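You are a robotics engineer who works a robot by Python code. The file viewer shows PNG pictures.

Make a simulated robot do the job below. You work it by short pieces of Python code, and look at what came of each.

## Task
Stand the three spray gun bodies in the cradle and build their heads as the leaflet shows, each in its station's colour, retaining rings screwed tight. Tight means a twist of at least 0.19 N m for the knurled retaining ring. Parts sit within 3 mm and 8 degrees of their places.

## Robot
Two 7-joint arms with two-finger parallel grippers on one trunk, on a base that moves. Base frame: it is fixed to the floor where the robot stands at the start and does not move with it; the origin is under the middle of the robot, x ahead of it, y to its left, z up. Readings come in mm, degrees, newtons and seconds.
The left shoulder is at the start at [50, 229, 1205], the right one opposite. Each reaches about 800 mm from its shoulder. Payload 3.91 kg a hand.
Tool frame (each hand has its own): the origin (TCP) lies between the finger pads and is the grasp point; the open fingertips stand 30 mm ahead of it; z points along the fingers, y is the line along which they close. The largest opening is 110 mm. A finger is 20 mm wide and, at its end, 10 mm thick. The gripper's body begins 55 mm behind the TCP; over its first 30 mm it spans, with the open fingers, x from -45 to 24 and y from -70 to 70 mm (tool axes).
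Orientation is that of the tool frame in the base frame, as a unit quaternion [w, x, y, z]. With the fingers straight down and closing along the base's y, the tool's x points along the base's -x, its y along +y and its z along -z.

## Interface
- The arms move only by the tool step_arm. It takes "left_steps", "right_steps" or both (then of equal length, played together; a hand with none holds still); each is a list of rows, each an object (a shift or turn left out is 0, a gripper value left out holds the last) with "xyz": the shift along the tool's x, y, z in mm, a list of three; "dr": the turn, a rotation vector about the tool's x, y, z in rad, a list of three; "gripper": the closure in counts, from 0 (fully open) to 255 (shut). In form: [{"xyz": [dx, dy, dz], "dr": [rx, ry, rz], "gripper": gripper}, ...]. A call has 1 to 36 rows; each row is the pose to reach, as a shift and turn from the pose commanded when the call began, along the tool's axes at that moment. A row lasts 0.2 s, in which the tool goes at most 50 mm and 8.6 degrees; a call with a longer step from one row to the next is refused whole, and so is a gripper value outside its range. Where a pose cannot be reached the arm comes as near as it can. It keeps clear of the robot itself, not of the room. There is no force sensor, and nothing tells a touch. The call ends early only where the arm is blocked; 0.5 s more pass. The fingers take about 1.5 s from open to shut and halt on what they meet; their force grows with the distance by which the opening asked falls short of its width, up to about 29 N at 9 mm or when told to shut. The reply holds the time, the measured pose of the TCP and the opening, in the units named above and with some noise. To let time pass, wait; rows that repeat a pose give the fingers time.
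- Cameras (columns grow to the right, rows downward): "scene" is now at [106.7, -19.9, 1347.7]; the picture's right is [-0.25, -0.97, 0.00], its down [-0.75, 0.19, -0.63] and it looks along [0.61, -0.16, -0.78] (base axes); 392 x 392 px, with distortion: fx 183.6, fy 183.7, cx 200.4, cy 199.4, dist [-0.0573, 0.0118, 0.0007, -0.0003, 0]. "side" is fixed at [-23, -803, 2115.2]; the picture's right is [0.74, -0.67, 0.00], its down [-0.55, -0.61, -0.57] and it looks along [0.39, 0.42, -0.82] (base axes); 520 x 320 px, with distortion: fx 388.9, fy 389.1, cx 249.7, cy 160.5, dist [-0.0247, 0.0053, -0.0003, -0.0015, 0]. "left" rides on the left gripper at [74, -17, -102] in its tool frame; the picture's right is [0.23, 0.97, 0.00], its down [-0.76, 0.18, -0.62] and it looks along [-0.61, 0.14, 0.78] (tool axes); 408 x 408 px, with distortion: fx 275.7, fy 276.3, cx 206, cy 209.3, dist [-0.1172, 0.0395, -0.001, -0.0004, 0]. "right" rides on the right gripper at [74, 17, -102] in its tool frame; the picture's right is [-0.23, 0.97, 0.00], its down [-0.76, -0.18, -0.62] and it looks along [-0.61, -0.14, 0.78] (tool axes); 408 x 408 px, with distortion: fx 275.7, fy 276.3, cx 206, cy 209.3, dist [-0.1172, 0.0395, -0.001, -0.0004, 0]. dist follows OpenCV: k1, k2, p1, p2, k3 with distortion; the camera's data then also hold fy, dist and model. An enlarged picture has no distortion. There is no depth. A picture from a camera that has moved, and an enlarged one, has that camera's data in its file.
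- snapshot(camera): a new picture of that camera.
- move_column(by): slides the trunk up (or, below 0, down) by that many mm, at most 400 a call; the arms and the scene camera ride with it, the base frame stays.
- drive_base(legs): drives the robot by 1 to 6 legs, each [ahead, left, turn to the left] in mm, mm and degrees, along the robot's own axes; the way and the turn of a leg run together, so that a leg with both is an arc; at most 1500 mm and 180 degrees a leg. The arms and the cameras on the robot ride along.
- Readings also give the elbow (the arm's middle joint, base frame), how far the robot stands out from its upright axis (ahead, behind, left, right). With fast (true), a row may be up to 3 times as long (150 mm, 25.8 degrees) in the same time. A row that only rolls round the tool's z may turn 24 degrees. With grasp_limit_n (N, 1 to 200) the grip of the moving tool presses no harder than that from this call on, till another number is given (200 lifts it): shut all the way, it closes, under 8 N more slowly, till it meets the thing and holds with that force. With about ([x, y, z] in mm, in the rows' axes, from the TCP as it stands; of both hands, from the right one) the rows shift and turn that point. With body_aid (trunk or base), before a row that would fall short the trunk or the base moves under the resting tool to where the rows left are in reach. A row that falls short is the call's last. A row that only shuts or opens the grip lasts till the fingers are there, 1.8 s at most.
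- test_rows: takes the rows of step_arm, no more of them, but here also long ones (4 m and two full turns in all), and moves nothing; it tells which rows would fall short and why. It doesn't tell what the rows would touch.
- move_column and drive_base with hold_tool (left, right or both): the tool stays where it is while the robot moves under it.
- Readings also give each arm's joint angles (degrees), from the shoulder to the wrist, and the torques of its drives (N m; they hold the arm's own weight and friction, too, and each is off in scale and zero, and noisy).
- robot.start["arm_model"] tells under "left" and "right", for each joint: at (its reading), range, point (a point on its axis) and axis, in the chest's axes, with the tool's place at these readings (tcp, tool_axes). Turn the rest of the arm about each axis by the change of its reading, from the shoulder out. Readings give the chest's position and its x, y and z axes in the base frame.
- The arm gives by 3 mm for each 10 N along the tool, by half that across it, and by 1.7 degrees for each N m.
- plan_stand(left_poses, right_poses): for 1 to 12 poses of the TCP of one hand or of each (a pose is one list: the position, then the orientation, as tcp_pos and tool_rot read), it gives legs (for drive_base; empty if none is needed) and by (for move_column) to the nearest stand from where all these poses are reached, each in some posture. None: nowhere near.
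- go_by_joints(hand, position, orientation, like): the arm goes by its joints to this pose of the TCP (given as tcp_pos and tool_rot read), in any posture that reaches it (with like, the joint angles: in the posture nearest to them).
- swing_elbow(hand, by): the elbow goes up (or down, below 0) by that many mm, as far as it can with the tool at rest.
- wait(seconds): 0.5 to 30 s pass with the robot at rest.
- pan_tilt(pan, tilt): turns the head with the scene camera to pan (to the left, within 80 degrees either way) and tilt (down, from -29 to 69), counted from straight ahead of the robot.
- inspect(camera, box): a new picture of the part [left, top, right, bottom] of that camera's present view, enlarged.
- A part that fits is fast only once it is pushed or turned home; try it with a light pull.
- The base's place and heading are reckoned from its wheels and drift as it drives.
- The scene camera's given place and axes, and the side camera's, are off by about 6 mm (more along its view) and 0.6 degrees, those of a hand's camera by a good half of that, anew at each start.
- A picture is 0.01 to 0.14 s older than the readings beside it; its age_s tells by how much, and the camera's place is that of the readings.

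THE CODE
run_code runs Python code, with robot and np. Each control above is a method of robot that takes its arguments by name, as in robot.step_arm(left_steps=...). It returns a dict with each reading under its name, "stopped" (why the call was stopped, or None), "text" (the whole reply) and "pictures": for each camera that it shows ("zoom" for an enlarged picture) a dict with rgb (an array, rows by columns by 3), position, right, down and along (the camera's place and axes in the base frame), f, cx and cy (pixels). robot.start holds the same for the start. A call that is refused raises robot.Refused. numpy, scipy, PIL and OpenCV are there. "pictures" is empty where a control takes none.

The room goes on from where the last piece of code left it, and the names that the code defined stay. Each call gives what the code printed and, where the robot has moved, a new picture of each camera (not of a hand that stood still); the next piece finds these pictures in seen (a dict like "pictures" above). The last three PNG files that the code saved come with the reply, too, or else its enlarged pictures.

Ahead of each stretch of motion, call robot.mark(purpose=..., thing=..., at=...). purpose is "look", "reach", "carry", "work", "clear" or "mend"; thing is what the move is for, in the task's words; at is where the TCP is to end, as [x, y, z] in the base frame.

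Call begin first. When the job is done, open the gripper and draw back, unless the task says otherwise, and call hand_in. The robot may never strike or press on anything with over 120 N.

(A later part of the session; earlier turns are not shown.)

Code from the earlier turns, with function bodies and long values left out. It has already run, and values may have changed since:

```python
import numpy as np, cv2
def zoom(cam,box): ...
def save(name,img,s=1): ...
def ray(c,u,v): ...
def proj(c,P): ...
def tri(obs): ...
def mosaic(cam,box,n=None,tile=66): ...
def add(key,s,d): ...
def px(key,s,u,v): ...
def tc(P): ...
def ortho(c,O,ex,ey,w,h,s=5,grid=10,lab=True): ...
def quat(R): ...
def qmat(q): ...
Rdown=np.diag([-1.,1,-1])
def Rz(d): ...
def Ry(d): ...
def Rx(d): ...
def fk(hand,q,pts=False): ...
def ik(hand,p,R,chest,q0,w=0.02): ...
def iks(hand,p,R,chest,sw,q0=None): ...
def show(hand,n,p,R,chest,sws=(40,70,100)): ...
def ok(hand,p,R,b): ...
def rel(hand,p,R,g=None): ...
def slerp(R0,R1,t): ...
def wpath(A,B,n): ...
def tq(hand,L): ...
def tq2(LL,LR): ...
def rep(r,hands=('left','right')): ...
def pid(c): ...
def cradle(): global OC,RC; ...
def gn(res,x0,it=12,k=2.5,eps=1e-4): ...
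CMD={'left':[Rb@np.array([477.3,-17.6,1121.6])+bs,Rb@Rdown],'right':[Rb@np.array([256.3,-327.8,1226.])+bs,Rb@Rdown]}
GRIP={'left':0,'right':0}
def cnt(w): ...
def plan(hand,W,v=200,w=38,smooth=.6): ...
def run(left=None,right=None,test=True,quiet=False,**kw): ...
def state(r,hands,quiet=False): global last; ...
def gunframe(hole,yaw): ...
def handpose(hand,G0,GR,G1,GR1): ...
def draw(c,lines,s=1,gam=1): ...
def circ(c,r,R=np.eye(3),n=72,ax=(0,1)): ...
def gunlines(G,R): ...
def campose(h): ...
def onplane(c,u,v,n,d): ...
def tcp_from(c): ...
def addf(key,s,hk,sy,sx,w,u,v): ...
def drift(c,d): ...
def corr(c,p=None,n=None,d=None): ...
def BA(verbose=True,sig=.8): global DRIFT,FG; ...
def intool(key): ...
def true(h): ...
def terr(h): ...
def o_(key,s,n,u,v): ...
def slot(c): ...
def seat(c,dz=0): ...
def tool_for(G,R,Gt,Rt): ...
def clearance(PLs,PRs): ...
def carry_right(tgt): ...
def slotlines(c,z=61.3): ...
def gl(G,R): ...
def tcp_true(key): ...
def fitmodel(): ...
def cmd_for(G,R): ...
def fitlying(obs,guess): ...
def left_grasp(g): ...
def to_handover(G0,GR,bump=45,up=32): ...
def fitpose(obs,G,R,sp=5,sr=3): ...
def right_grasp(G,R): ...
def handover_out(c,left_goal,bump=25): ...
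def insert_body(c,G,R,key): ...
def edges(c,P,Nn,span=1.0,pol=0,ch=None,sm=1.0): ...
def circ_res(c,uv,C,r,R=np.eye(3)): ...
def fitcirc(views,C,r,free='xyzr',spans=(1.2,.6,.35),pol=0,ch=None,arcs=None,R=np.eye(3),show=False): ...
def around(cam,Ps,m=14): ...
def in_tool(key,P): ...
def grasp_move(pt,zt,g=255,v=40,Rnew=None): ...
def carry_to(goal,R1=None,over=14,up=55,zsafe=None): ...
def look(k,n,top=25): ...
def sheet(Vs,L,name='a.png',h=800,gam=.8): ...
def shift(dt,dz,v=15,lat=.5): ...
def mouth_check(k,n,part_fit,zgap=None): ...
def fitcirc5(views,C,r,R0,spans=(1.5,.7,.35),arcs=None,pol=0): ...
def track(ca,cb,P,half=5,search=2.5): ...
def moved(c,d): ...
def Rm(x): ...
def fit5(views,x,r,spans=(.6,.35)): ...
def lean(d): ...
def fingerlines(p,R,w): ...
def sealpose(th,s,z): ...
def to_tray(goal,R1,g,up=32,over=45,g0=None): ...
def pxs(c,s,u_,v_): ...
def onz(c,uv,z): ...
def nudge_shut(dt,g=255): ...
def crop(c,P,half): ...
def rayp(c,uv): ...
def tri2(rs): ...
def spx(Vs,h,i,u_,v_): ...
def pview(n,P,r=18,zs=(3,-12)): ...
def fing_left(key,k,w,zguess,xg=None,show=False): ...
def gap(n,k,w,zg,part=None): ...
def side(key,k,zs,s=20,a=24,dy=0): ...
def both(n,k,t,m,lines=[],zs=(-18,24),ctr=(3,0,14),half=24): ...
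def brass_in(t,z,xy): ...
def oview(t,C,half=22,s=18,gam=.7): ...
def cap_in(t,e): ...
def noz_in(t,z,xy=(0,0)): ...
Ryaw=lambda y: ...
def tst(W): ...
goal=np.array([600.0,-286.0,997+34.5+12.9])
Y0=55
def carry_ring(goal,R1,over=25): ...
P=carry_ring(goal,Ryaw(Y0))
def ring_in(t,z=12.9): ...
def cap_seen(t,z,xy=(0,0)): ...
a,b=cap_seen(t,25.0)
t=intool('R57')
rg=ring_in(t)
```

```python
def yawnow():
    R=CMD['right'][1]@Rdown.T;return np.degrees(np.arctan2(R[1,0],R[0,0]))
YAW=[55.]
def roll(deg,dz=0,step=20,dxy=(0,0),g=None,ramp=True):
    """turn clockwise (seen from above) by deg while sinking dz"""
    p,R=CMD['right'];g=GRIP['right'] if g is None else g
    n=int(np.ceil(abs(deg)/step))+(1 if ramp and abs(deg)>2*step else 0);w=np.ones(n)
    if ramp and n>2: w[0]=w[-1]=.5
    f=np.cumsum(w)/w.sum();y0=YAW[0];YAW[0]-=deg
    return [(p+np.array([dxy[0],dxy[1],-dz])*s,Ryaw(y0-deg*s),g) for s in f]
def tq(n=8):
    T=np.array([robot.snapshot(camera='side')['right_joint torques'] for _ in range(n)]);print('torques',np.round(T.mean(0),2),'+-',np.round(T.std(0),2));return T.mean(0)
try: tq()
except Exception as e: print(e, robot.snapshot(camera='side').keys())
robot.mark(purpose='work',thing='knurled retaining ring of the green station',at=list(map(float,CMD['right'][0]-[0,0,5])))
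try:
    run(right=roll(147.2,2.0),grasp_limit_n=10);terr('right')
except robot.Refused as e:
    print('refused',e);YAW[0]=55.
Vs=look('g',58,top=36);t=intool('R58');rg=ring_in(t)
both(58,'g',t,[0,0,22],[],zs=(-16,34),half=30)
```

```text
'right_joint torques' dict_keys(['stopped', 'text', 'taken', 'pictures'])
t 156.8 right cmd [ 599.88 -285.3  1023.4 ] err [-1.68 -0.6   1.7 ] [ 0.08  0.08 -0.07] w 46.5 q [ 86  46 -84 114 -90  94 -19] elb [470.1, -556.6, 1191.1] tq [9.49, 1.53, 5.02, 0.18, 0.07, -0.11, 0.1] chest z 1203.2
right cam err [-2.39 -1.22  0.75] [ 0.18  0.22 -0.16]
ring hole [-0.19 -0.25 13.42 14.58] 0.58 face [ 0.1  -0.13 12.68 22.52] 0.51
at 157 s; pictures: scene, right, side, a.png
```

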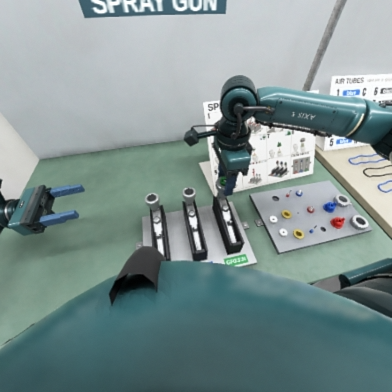

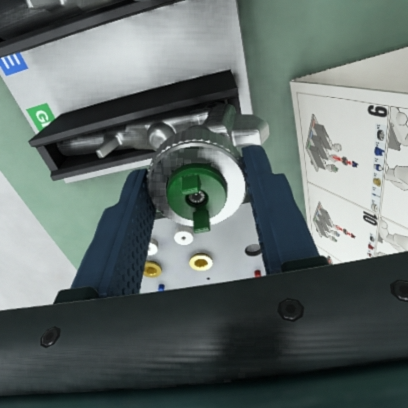

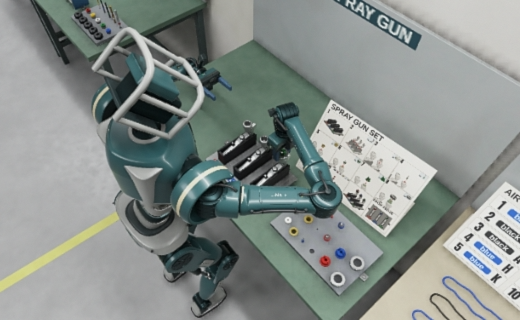

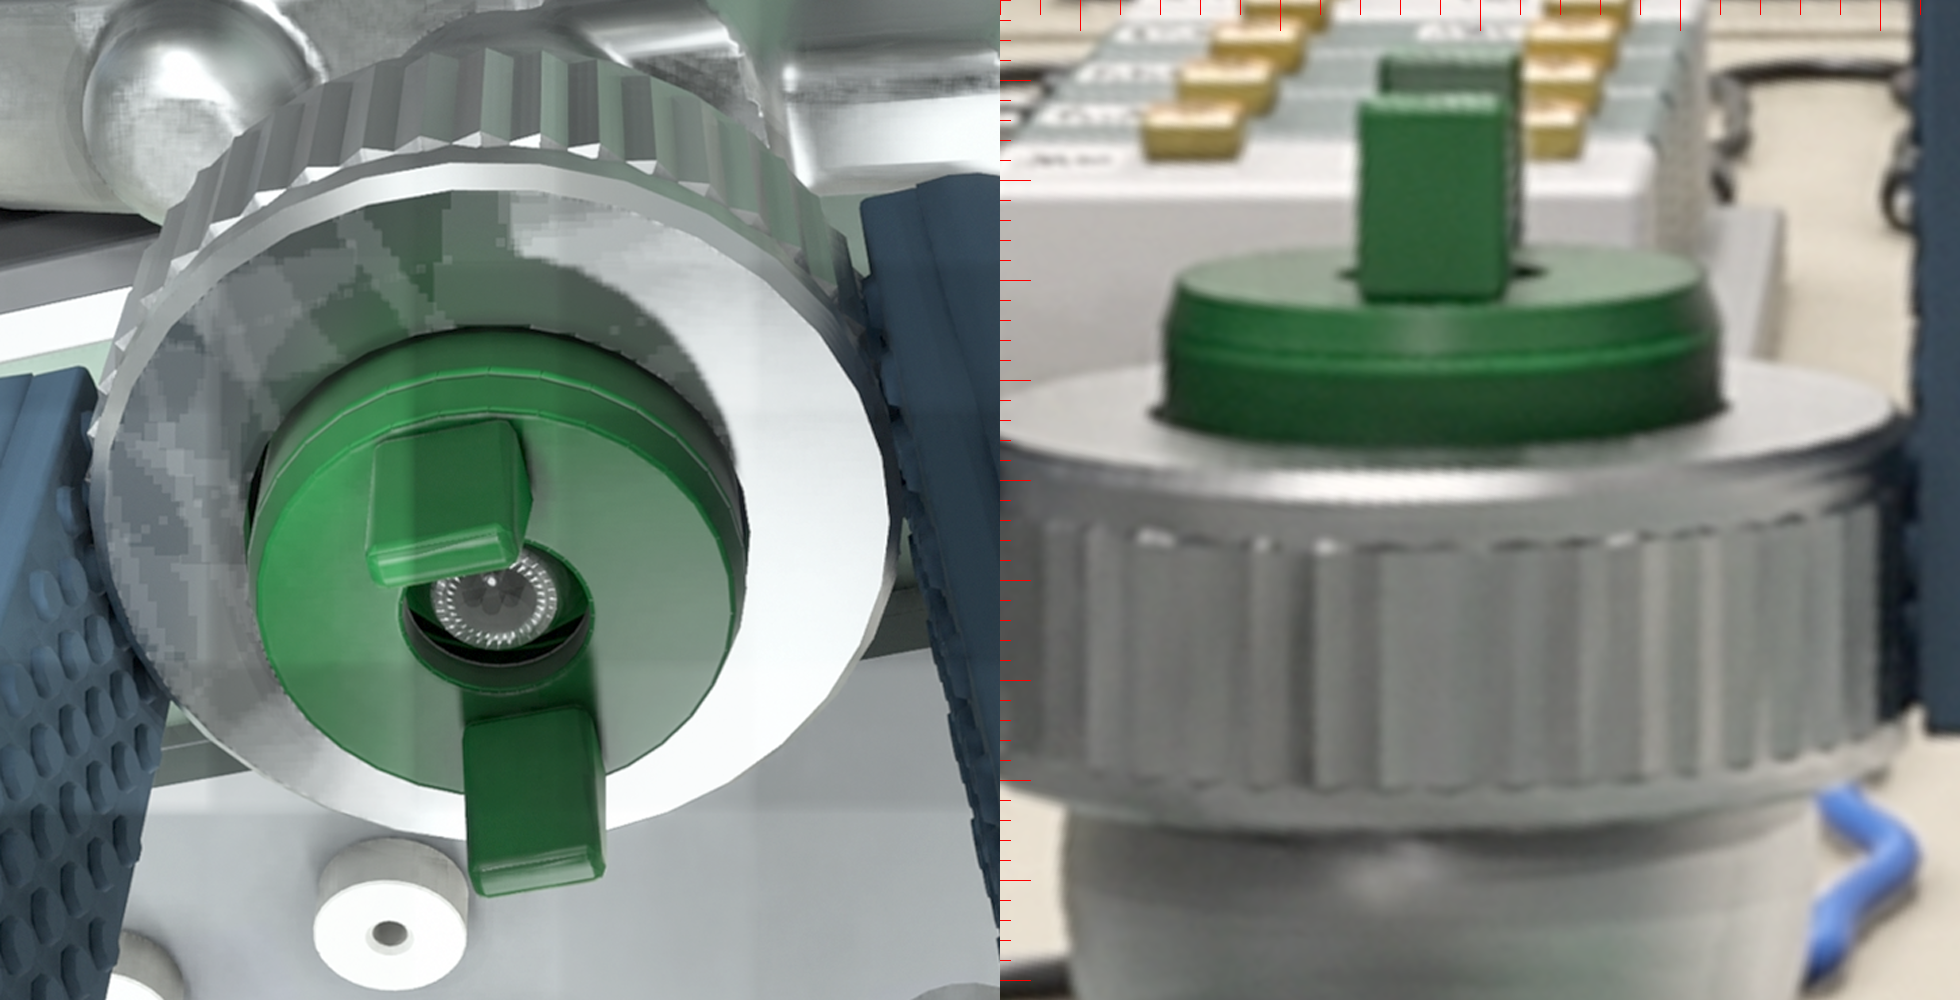

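```python
run(right=roll(187.8,.7,step=22));terr('right')
Vs=look('g',59,top=36);t=intool('R59');rg=ring_in(t)
both(59,'g',t,[0,0,22],[],zs=(-16,34),half=30)
```

```text
Traceback (most recent call last):
  File "code128", line 1, in <module>
    run(right=roll(187.8,.7,step=22));terr('right')
    ~~~^^^^^^^^^^^^^^^^^^^^^^^^^^^^^^
  File "code26", line 39, in run
    if not t.startswith('every'): raise RuntimeError('NOT RUN: '+t)
                                  ^^^^^^^^^^^^^^^^^^^^^^^^^^^^^^^^^
RuntimeError: NOT RUN: right hand would fall short: row 10 (row 10: joint 7 at its end (1 is at the shoulder); short by 1.0 mm and 19.0 degrees; another posture of the arm reaches the last pose; with body_aid the robot looks for a place from which the rows are in reach)
at 157 s; pictures: scene, side
```

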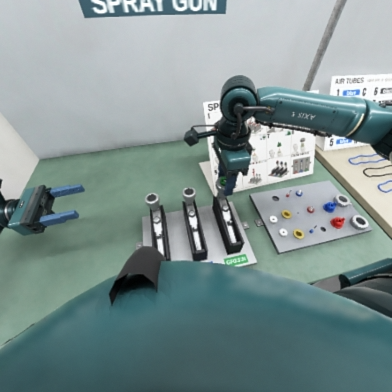

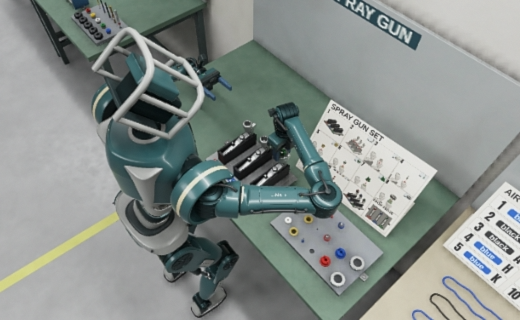

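```python
YAW[0]=-92.2
def turn(deg,dz=0,step=22,dxy=(0,0),pre=None,post=None,quiet=False,**kw):
    """roll clockwise (seen from above) by deg while sinking dz; pre/post: grip rows before/after"""
    p,R=CMD['right'];g=GRIP['right'];rows=[]
    row=lambda d,a,g:{'xyz':[float(x) for x in R.T@d],'dr':[0.,0.,float(np.radians(a))],'gripper':int(round(g))}
    if pre is not None: g=pre;rows.append(row(np.zeros(3),0,g))
    ramp=abs(deg)>2*step;n=int(np.ceil(abs(deg)/step))+(1 if ramp else 0);w=np.ones(n)
    if ramp: w[0]=w[-1]=.5
    D=np.array([dxy[0],dxy[1],-dz],float)
    rows+=[row(D*s,deg*s,g) for s in np.cumsum(w)/w.sum()]
    if post is not None: g=post;rows.append(row(D,deg,g))
    tx=robot.test_rows(right_steps=rows)['text']
    if not tx.startswith('every'): raise RuntimeError('NOT RUN: '+tx)
    r=robot.step_arm(right_steps=rows,**kw)
    YAW[0]-=deg;CMD['right']=[p+D,Ryaw(YAW[0])];GRIP['right']=g
    if r['stopped']: print('STOPPED',r['text']);raise RuntimeError('stopped')
    state(r,['right'],quiet);return r
turn(185,.7);terr('right')
Vs=look('g',59,top=36);t=intool('R59');rg=ring_in(t)
both(59,'g',t,[0,0,22],[],zs=(-16,34),half=30)
```

```text
t 159.1 right cmd [ 599.88 -285.3  1022.7 ] err [-0.38  0.5   1.1 ] [ 0.07 -0.25 -0.18] w 46.5 q [ 86  46 -83 115 -91  95 166] elb [469.4, -555.6, 1191.0] tq [9.63, 0.84, 4.74, -0.13, 0.07, -0.07, 0.1] chest z 1202.9
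right cam err [-0.88 -0.25  0.1 ] [-0.02 -0.29 -0.2 ]
ring hole [-0.04 -0.2  12.94 14.58] 0.18 face [-0.09 -0.19 13.   22.52] 0.37
at 159 s; pictures: scene, right, side, a.png
```

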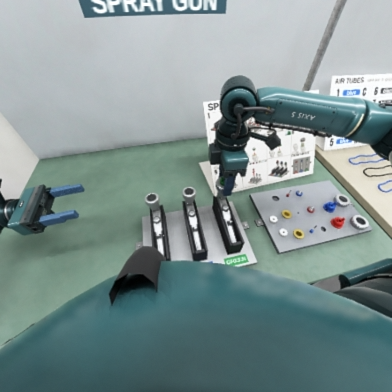

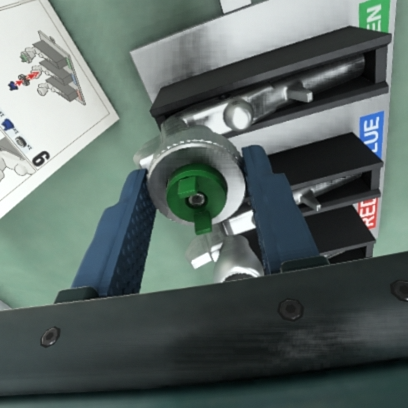

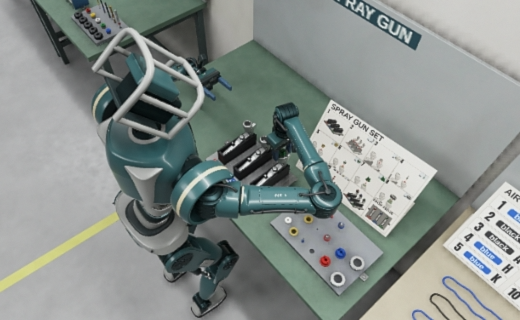

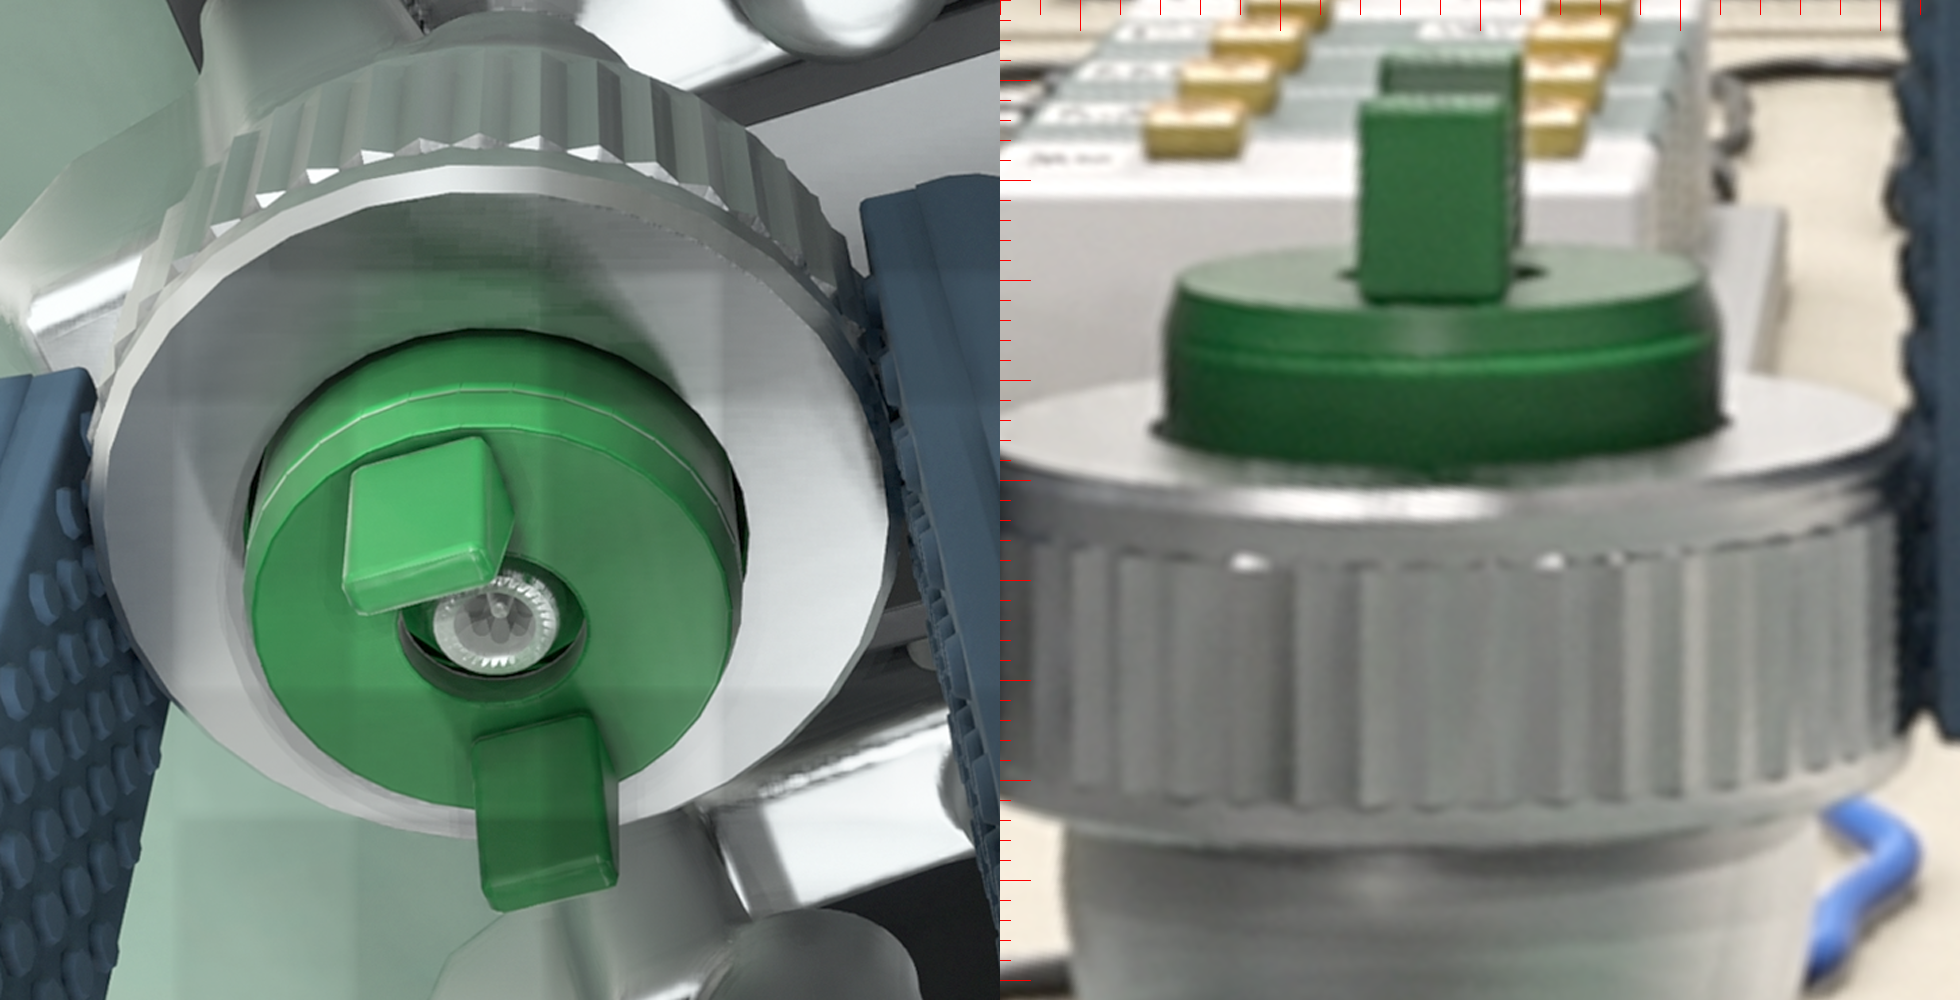

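```python
def restroke(back,deg,dz,up=0,step=22,wopen=54,**kw):
    """open, wind back, shut, and turn on clockwise"""
    p,R=CMD['right'];rows=[]
    row=lambda z,a,g:{'xyz':[0.,0.,float(z)],'dr':[0.,0.,float(np.radians(a))],'gripper':int(round(g))}
    def fr(d,st):
        ramp=abs(d)>2*st;n=int(np.ceil(abs(d)/st))+(1 if ramp else 0);w=np.ones(n)
        if ramp: w[0]=w[-1]=.5
        return np.cumsum(w)/w.sum()
    go=cnt(wopen);rows.append(row(0,0,go))
    rows+=[row(-up*s,-back*s,go) for s in fr(back,23.8)]
    rows.append(row(-up,-back,255))
    rows+=[row(-up+dz*s,-back+deg*s,255) for s in fr(deg,step)]
    r=robot.step_arm(right_steps=rows,**kw)
    YAW[0]-=deg-back;CMD['right']=[p+[0,0,up-dz],Ryaw(YAW[0])];GRIP['right']=255
    if r['stopped']: print('STOPPED',r['text']);raise RuntimeError('stopped')
    state(r,['right']);return r
restroke(332,332,1.4,up=1.0);terr('right')
Vs=look('g',60,top=36);t=intool('R60');rg=ring_in(t)
both(60,'g',t,[0,0,22],[],zs=(-16,34),half=30)
```

```text
t 167.9 right cmd [ 599.88 -285.3  1022.3 ] err [-1.38 -0.6   0.3 ] [ 0.    0.   -0.02] w 46.4 q [ 87  46 -84 114 -90  94 166] elb [469.5, -556.0, 1194.4] tq [12.87, 1.57, 7.1, -0.14, 0.21, 0.13, -0.01] chest z 1201.0
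right cam err [-2.39 -0.22 -1.61] [-0.1  -0.04 -0.06]
ring hole [ 0.1  -0.16 12.08 14.58] 0.25 face [ 0.01 -0.16 12.19 22.52] 0.35
at 168 s; pictures: scene, side, a.png
```

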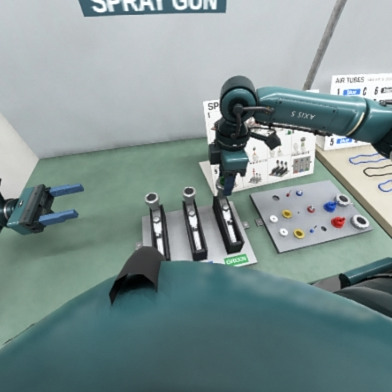

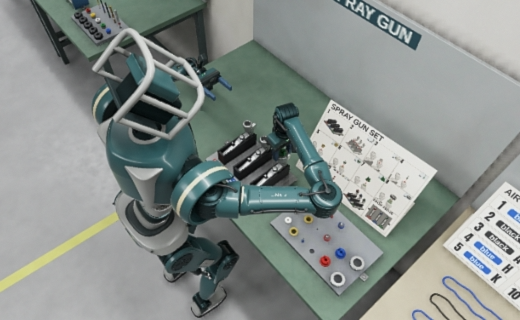

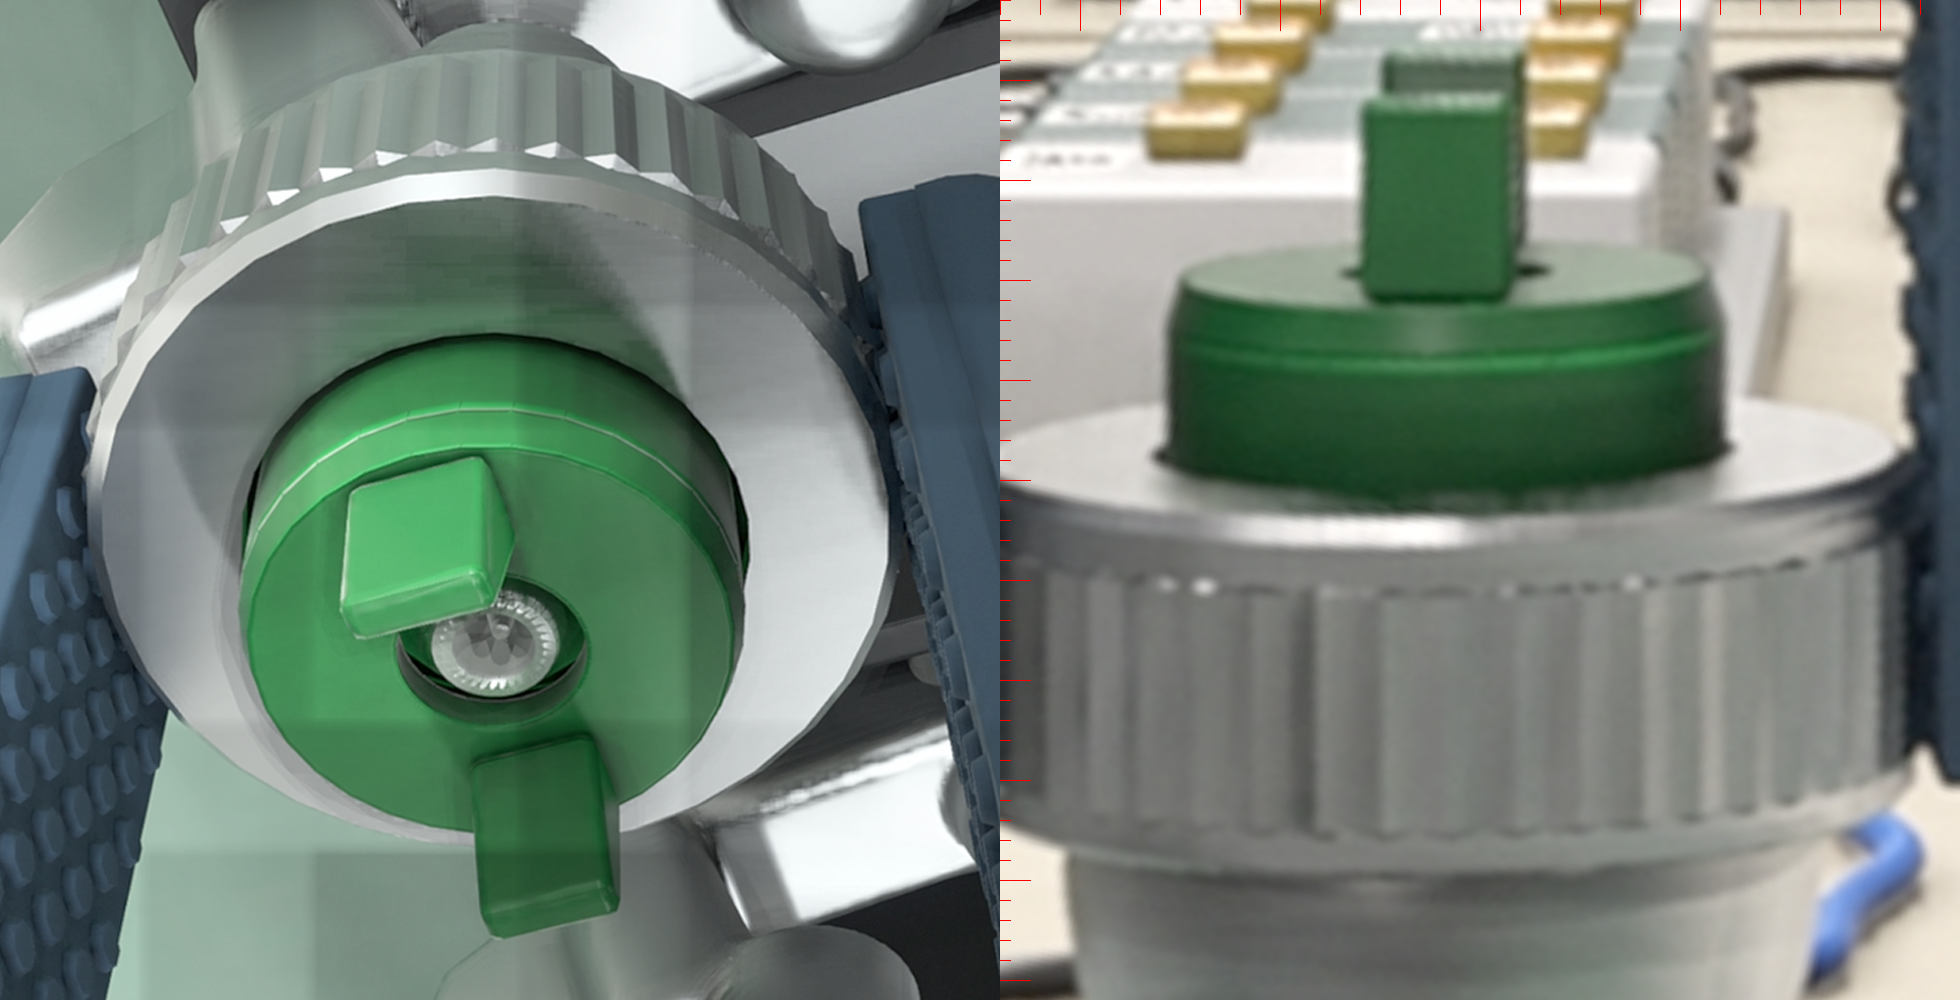

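```python
restroke(332,332,2.0,up=0);terr('right')
Vs=look('g',61,top=36);t=intool('R61');rg=ring_in(t)
both(61,'g',t,[0,0,22],[],zs=(-16,34),half=30)
```

```text
t 176.6 right cmd [ 599.88 -285.3  1020.3 ] err [-1.58 -0.2   2.7 ] [-0.01 -0.16 -0.26] w 46.0 q [ 86  46 -84 115 -91  94 166] elb [468.9, -553.8, 1189.1] tq [9.16, 1.42, 4.89, 0.29, 0.11, -0.12, 0.11] chest z 1203.0
right cam err [-1.19 -0.14  2.23] [-0.06 -0.23 -0.27]
ring hole [-0.47 -0.47 16.88 14.58] 0.8 face [ 0.98 -0.16 14.01 22.52] 0.4
at 177 s; pictures: scene, side, a.png
```

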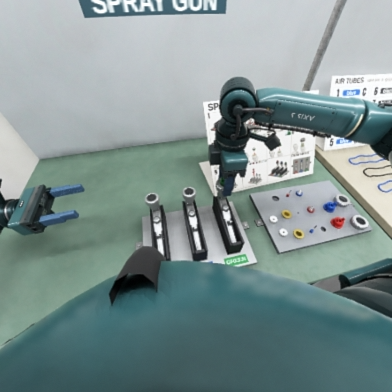

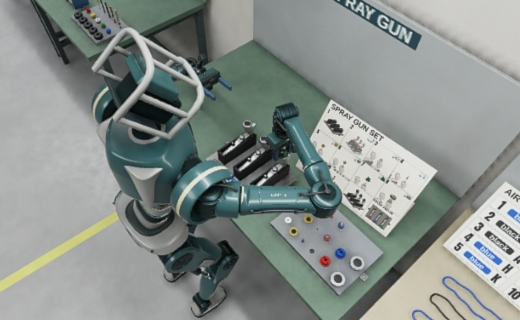

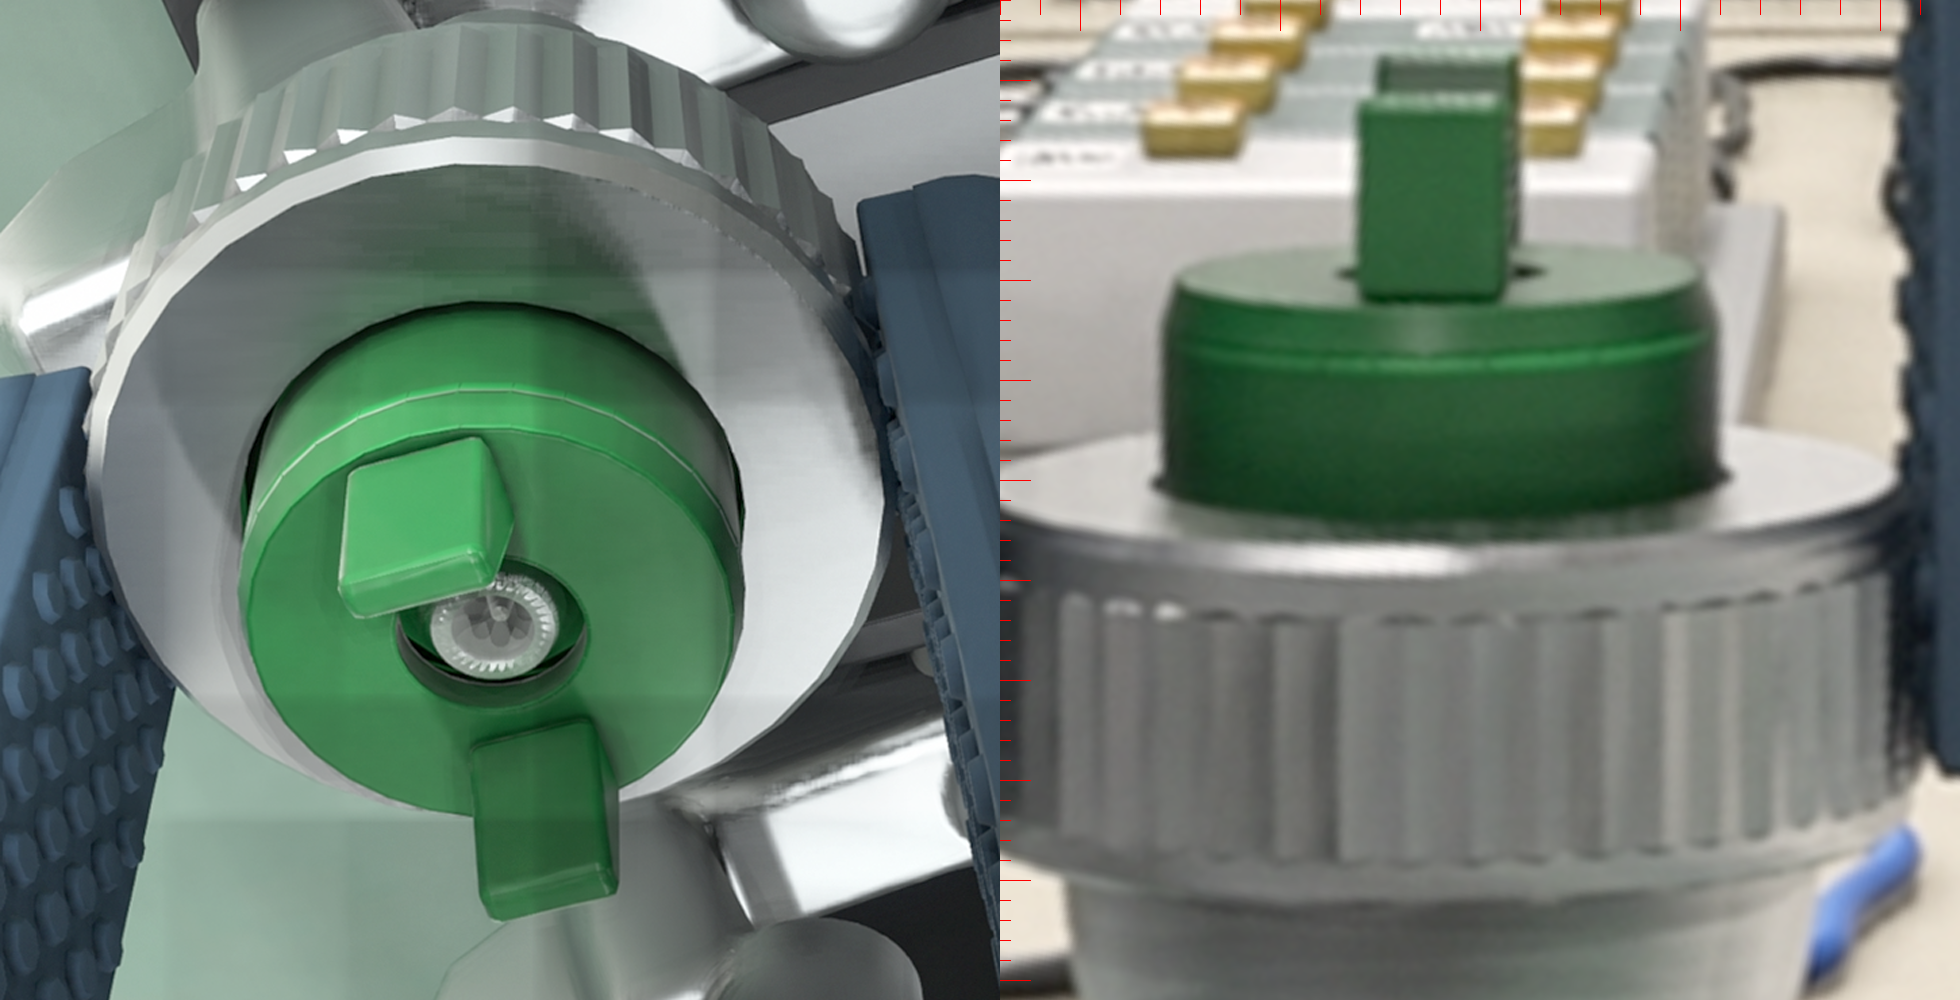

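```python
restroke(300,70,.3,up=.3);terr('right')
Vs=look('g',62,top=36);t=intool('R62');rg=ring_in(t)
both(62,'g',t,[0,0,22],[],zs=(-16,34),half=30)
```

```text
t 183.2 right cmd [ 599.88 -285.3  1020.3 ] err [-1.38 -0.8   2.1 ] [-0.12  0.3   0.43] w 46.0 q [ 87  46 -85 114 -91  94 -65] elb [472.5, -556.1, 1192.9] tq [9.64, 1.53, 4.97, -0.1, -0.04, -0.31, 0.14] chest z 1203.3
right cam err [-1.47  0.01  0.79] [-0.06  0.42  0.39]
ring hole [ 0.23 -0.14 13.91 14.58] 0.26 face [ 0.46 -0.07 13.31 22.52] 0.79
at 183 s; pictures: scene, right, side, a.png
```

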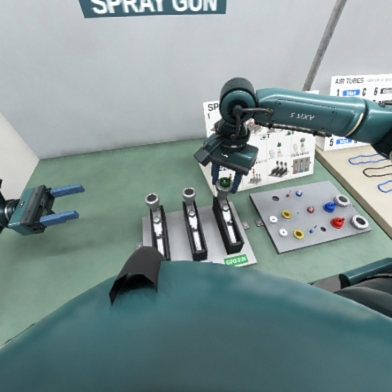

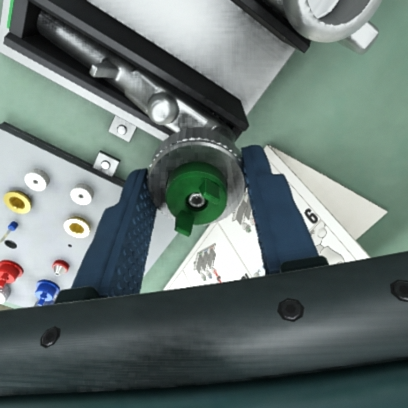

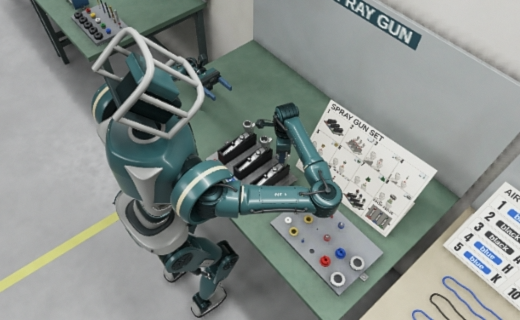

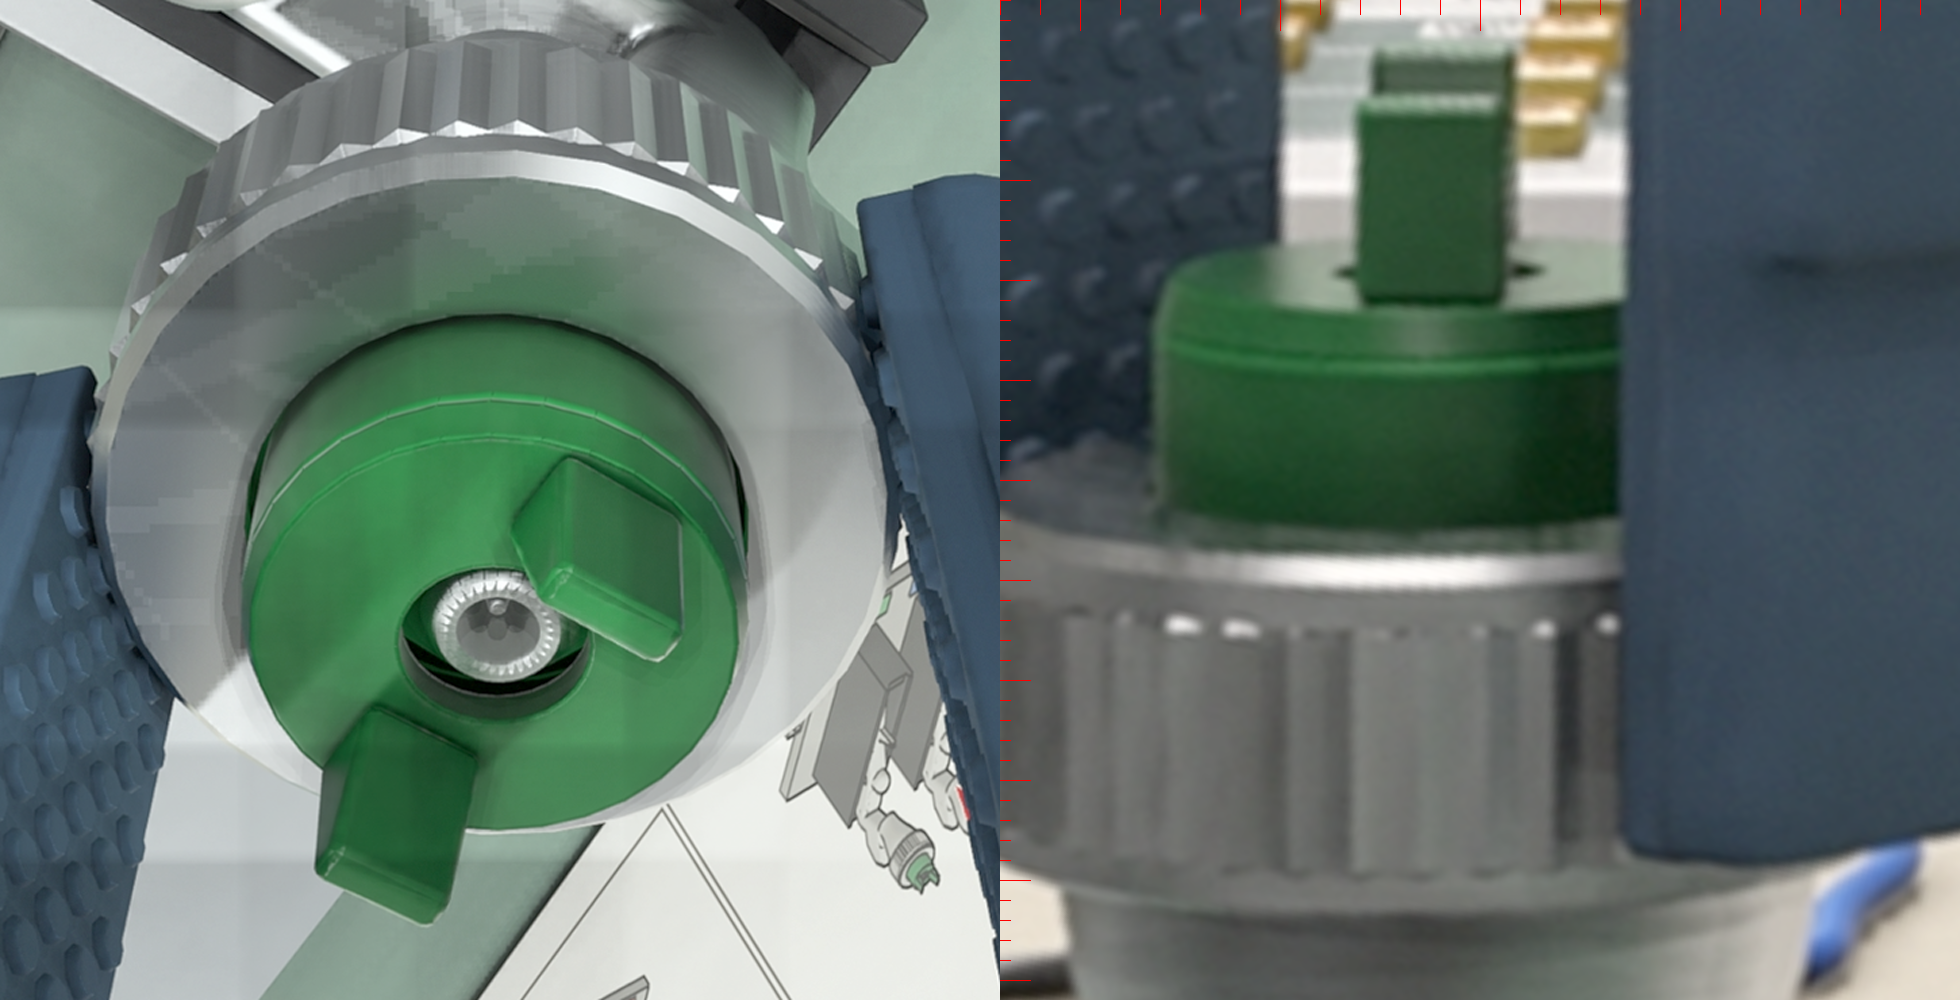

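```python
def strip(t,rg,a=40,s=12):
    """the knurl's upper edge, unrolled"""
    th=np.radians(np.arange(-a,a,1/s*1.));z=np.arange(0,9,1/24)
    P=rg+np.stack([24.*np.cos(th)[None]+0*z[:,None],24.*np.sin(th)[None]+0*z[:,None],z[:,None]+0*th[None]],-1)
    uv=proj(t,P.reshape(-1,3)).reshape(len(z),len(th),2).astype(np.float32)
    return cv2.remap(t['rgb'],uv[...,0],uv[...,1],cv2.INTER_CUBIC)[::-1]
S=[strip(t,rg)]
r=turn(20,0);terr('right')
Vs=look('g',63,top=36);t=intool('R63');rg=ring_in(t);S.append(strip(t,rg))
both(63,'g',t,[0,0,22],[],zs=(-16,34),half=30);save('b.png',np.vstack(S))
```

```text
t 183.9 right cmd [ 599.88 -285.3  1020.3 ] err [-1.38  0.    1.4 ] [-0.41 -0.    0.3 ] w 46.7 q [ 86  46 -84 115 -91  94 -44] elb [473.9, -556.4, 1191.9] tq [10.17, 1.28, 5.66, -0.02, 0.18, -0.37, 0.26] chest z 1203.3
right cam err [-2.74 -0.21  0.35] [-0.27  0.03  0.29]
ring hole [-0.59 -0.13 12.92 14.58] 0.38 face [-0.74 -0.16 13.08 22.52] 0.48
at 184 s; pictures: scene, right, side, a.png, b.png
```

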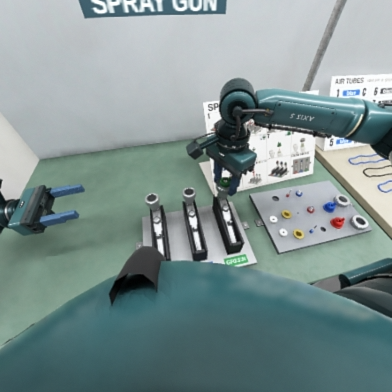

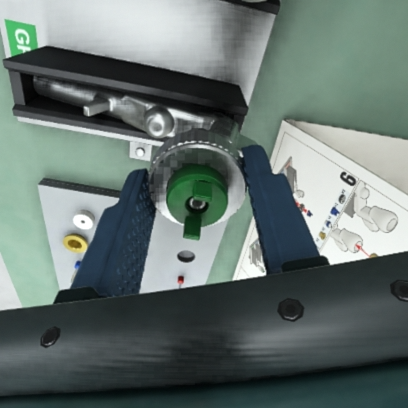

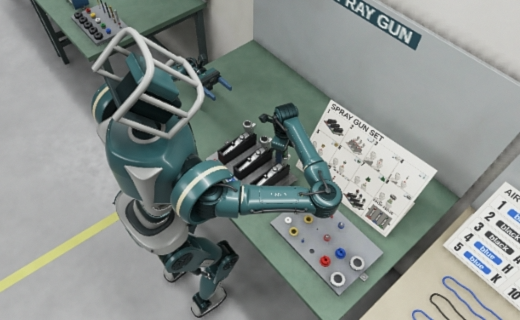

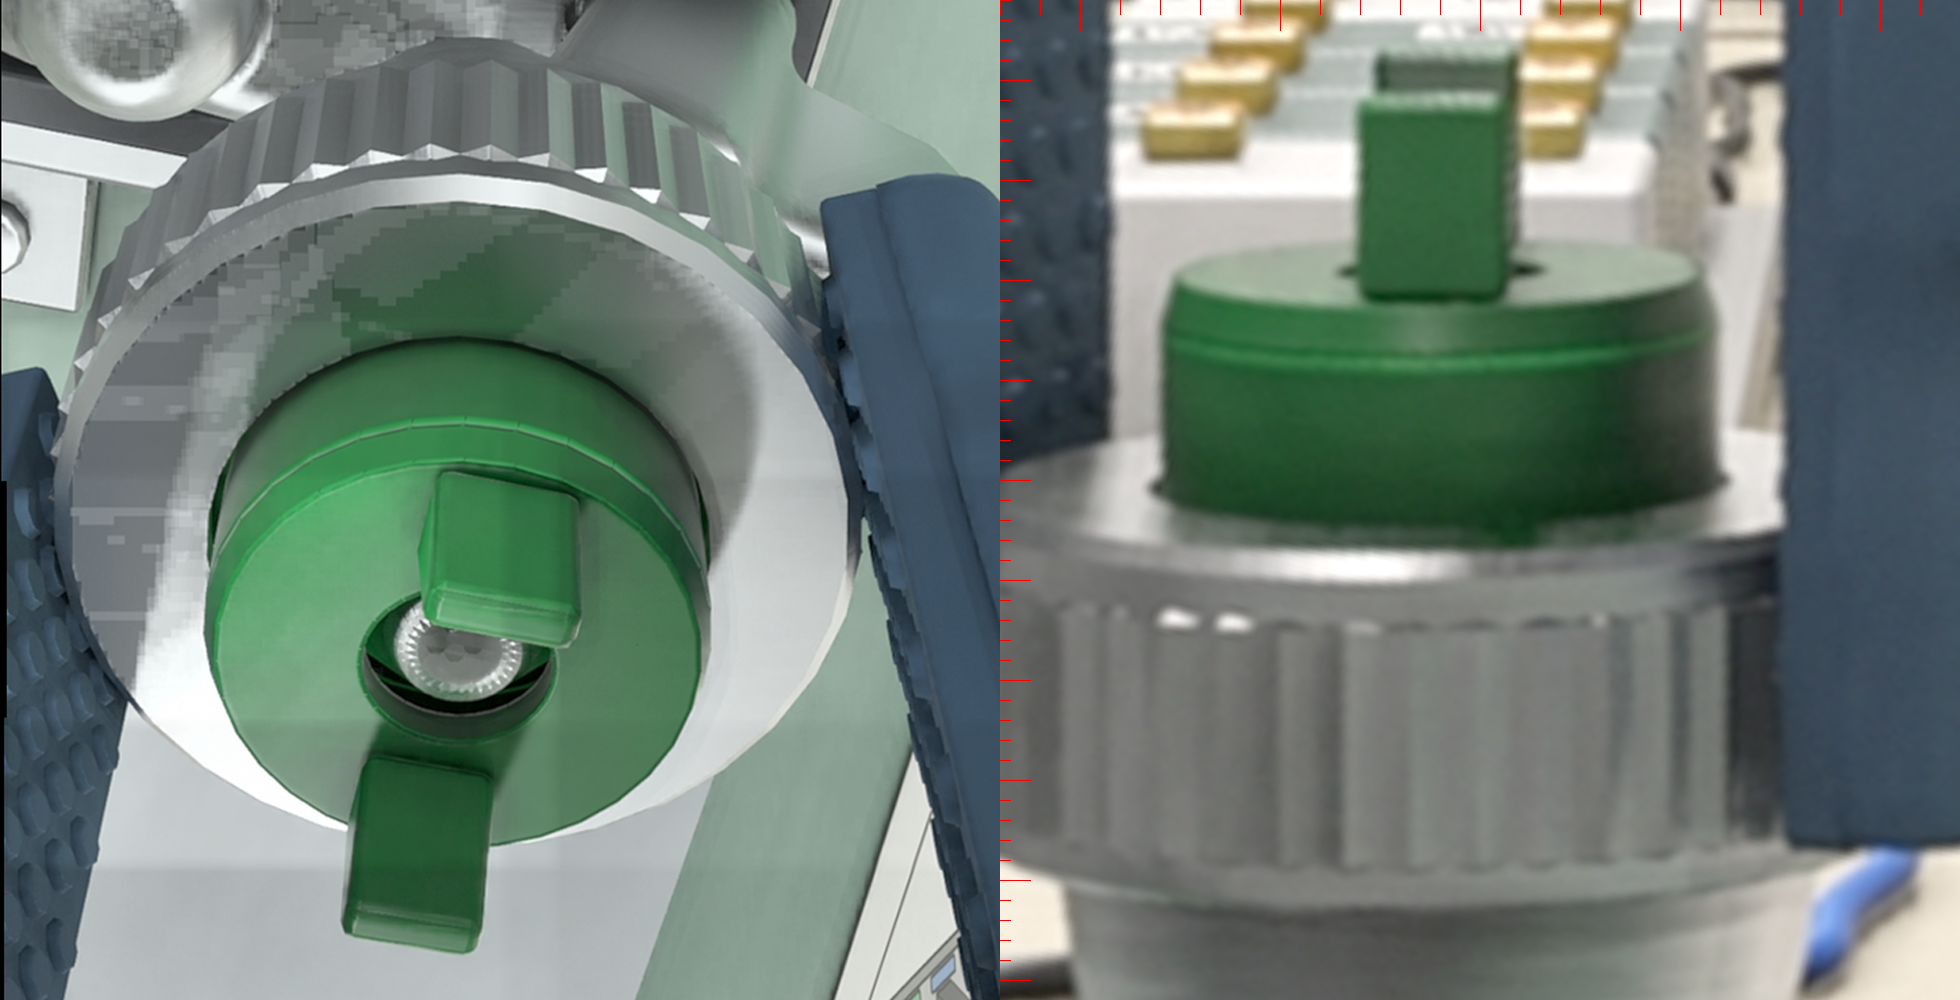

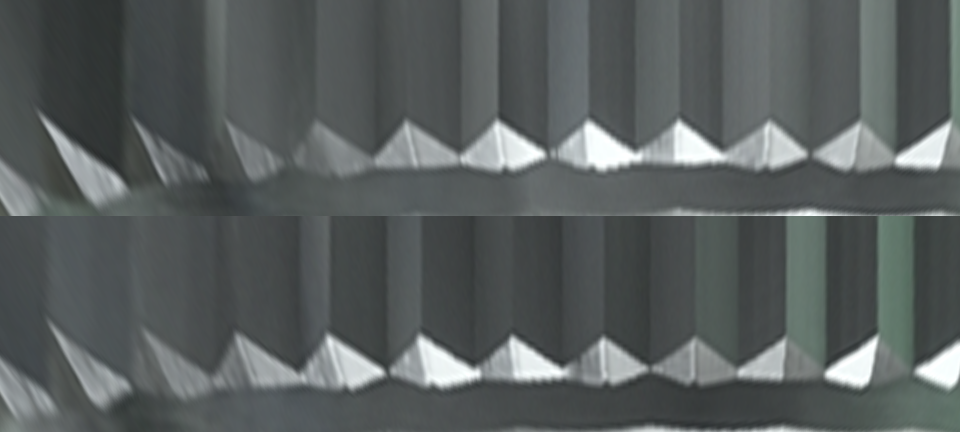

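```python
r=turn(25,0,step=9,pre=255,grasp_limit_n=22);terr('right')
Vs=look('g',64,top=36);t=intool('R64');rg=ring_in(t);S.append(strip(t,rg))
both(64,'g',t,[0,0,22],[],zs=(-16,34),half=30);save('b.png',np.vstack(S))
print(r['text'][:1500])
```

```text
t 185.3 right cmd [ 599.88 -285.3  1020.3 ] err [-1.38 -1.5   0.  ] [-0.08  0.08  0.74] w 46.0 q [ 86  45 -84 114 -91  94 -20] elb [471.2, -555.9, 1191.3] tq [10.36, 1.31, 5.62, -0.56, 0.04, -0.01, 0.58] chest z 1203.3
right cam err [-1.21 -1.22  0.55] [-0.06  0.21  0.67]
ring hole [-1.16 -0.45 14.59 14.58] 0.59 face [-0.09 -0.17 12.44 22.52] 0.85
time: 185.3
left_tcp_pos: [629.0, 100.6, 1011.9]
left_tool_rot: [0.519, 0.481, -0.494, 0.505]
left_width: 70.0
left_joint angles: [20.5, 47.6, -21.8, 85.5, -36.7, 80.1, -89.5]
left_joint torques: [11.88, 11.26, 4.73, 3.82, 1.32, 0.01, 0.31]
left_elbow: [338.1, 333.8, 1010.1]
right_tcp_pos: [598.5, -286.8, 1020.3]
right_tool_rot: [0.0, 0.716, 0.698, -0.001]
right_width: 46.0
right_joint angles: [85.9, 45.4, -83.8, 114.4, -91.2, 94.4, -20.0]
right_joint torques: [10.36, 1.31, 5.62, -0.56, 0.04, -0.01, 0.58]
right_elbow: [471.2, -555.9, 1191.3]
right joints allow a turn about the tool's z of: [190.0, -150.0]
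trunk travel left (down, up): [-424.0, 79.0]
robot x, y, heading: [193.0, -120.4, -0.2]
stands out: [494.0, 295.0, 521.0, 497.0]
chest position: [191.7, -119.8, 1203.3]
chest axes: [[1.0, -0.0039, 0.0], [0.0039, 1.0, 0.0], [0.0, 0.0, 1.0]]
head pan, tilt: [-14.4, 50.8]
at 185 s; pictures: scene, right, side, a.png, b.png
```

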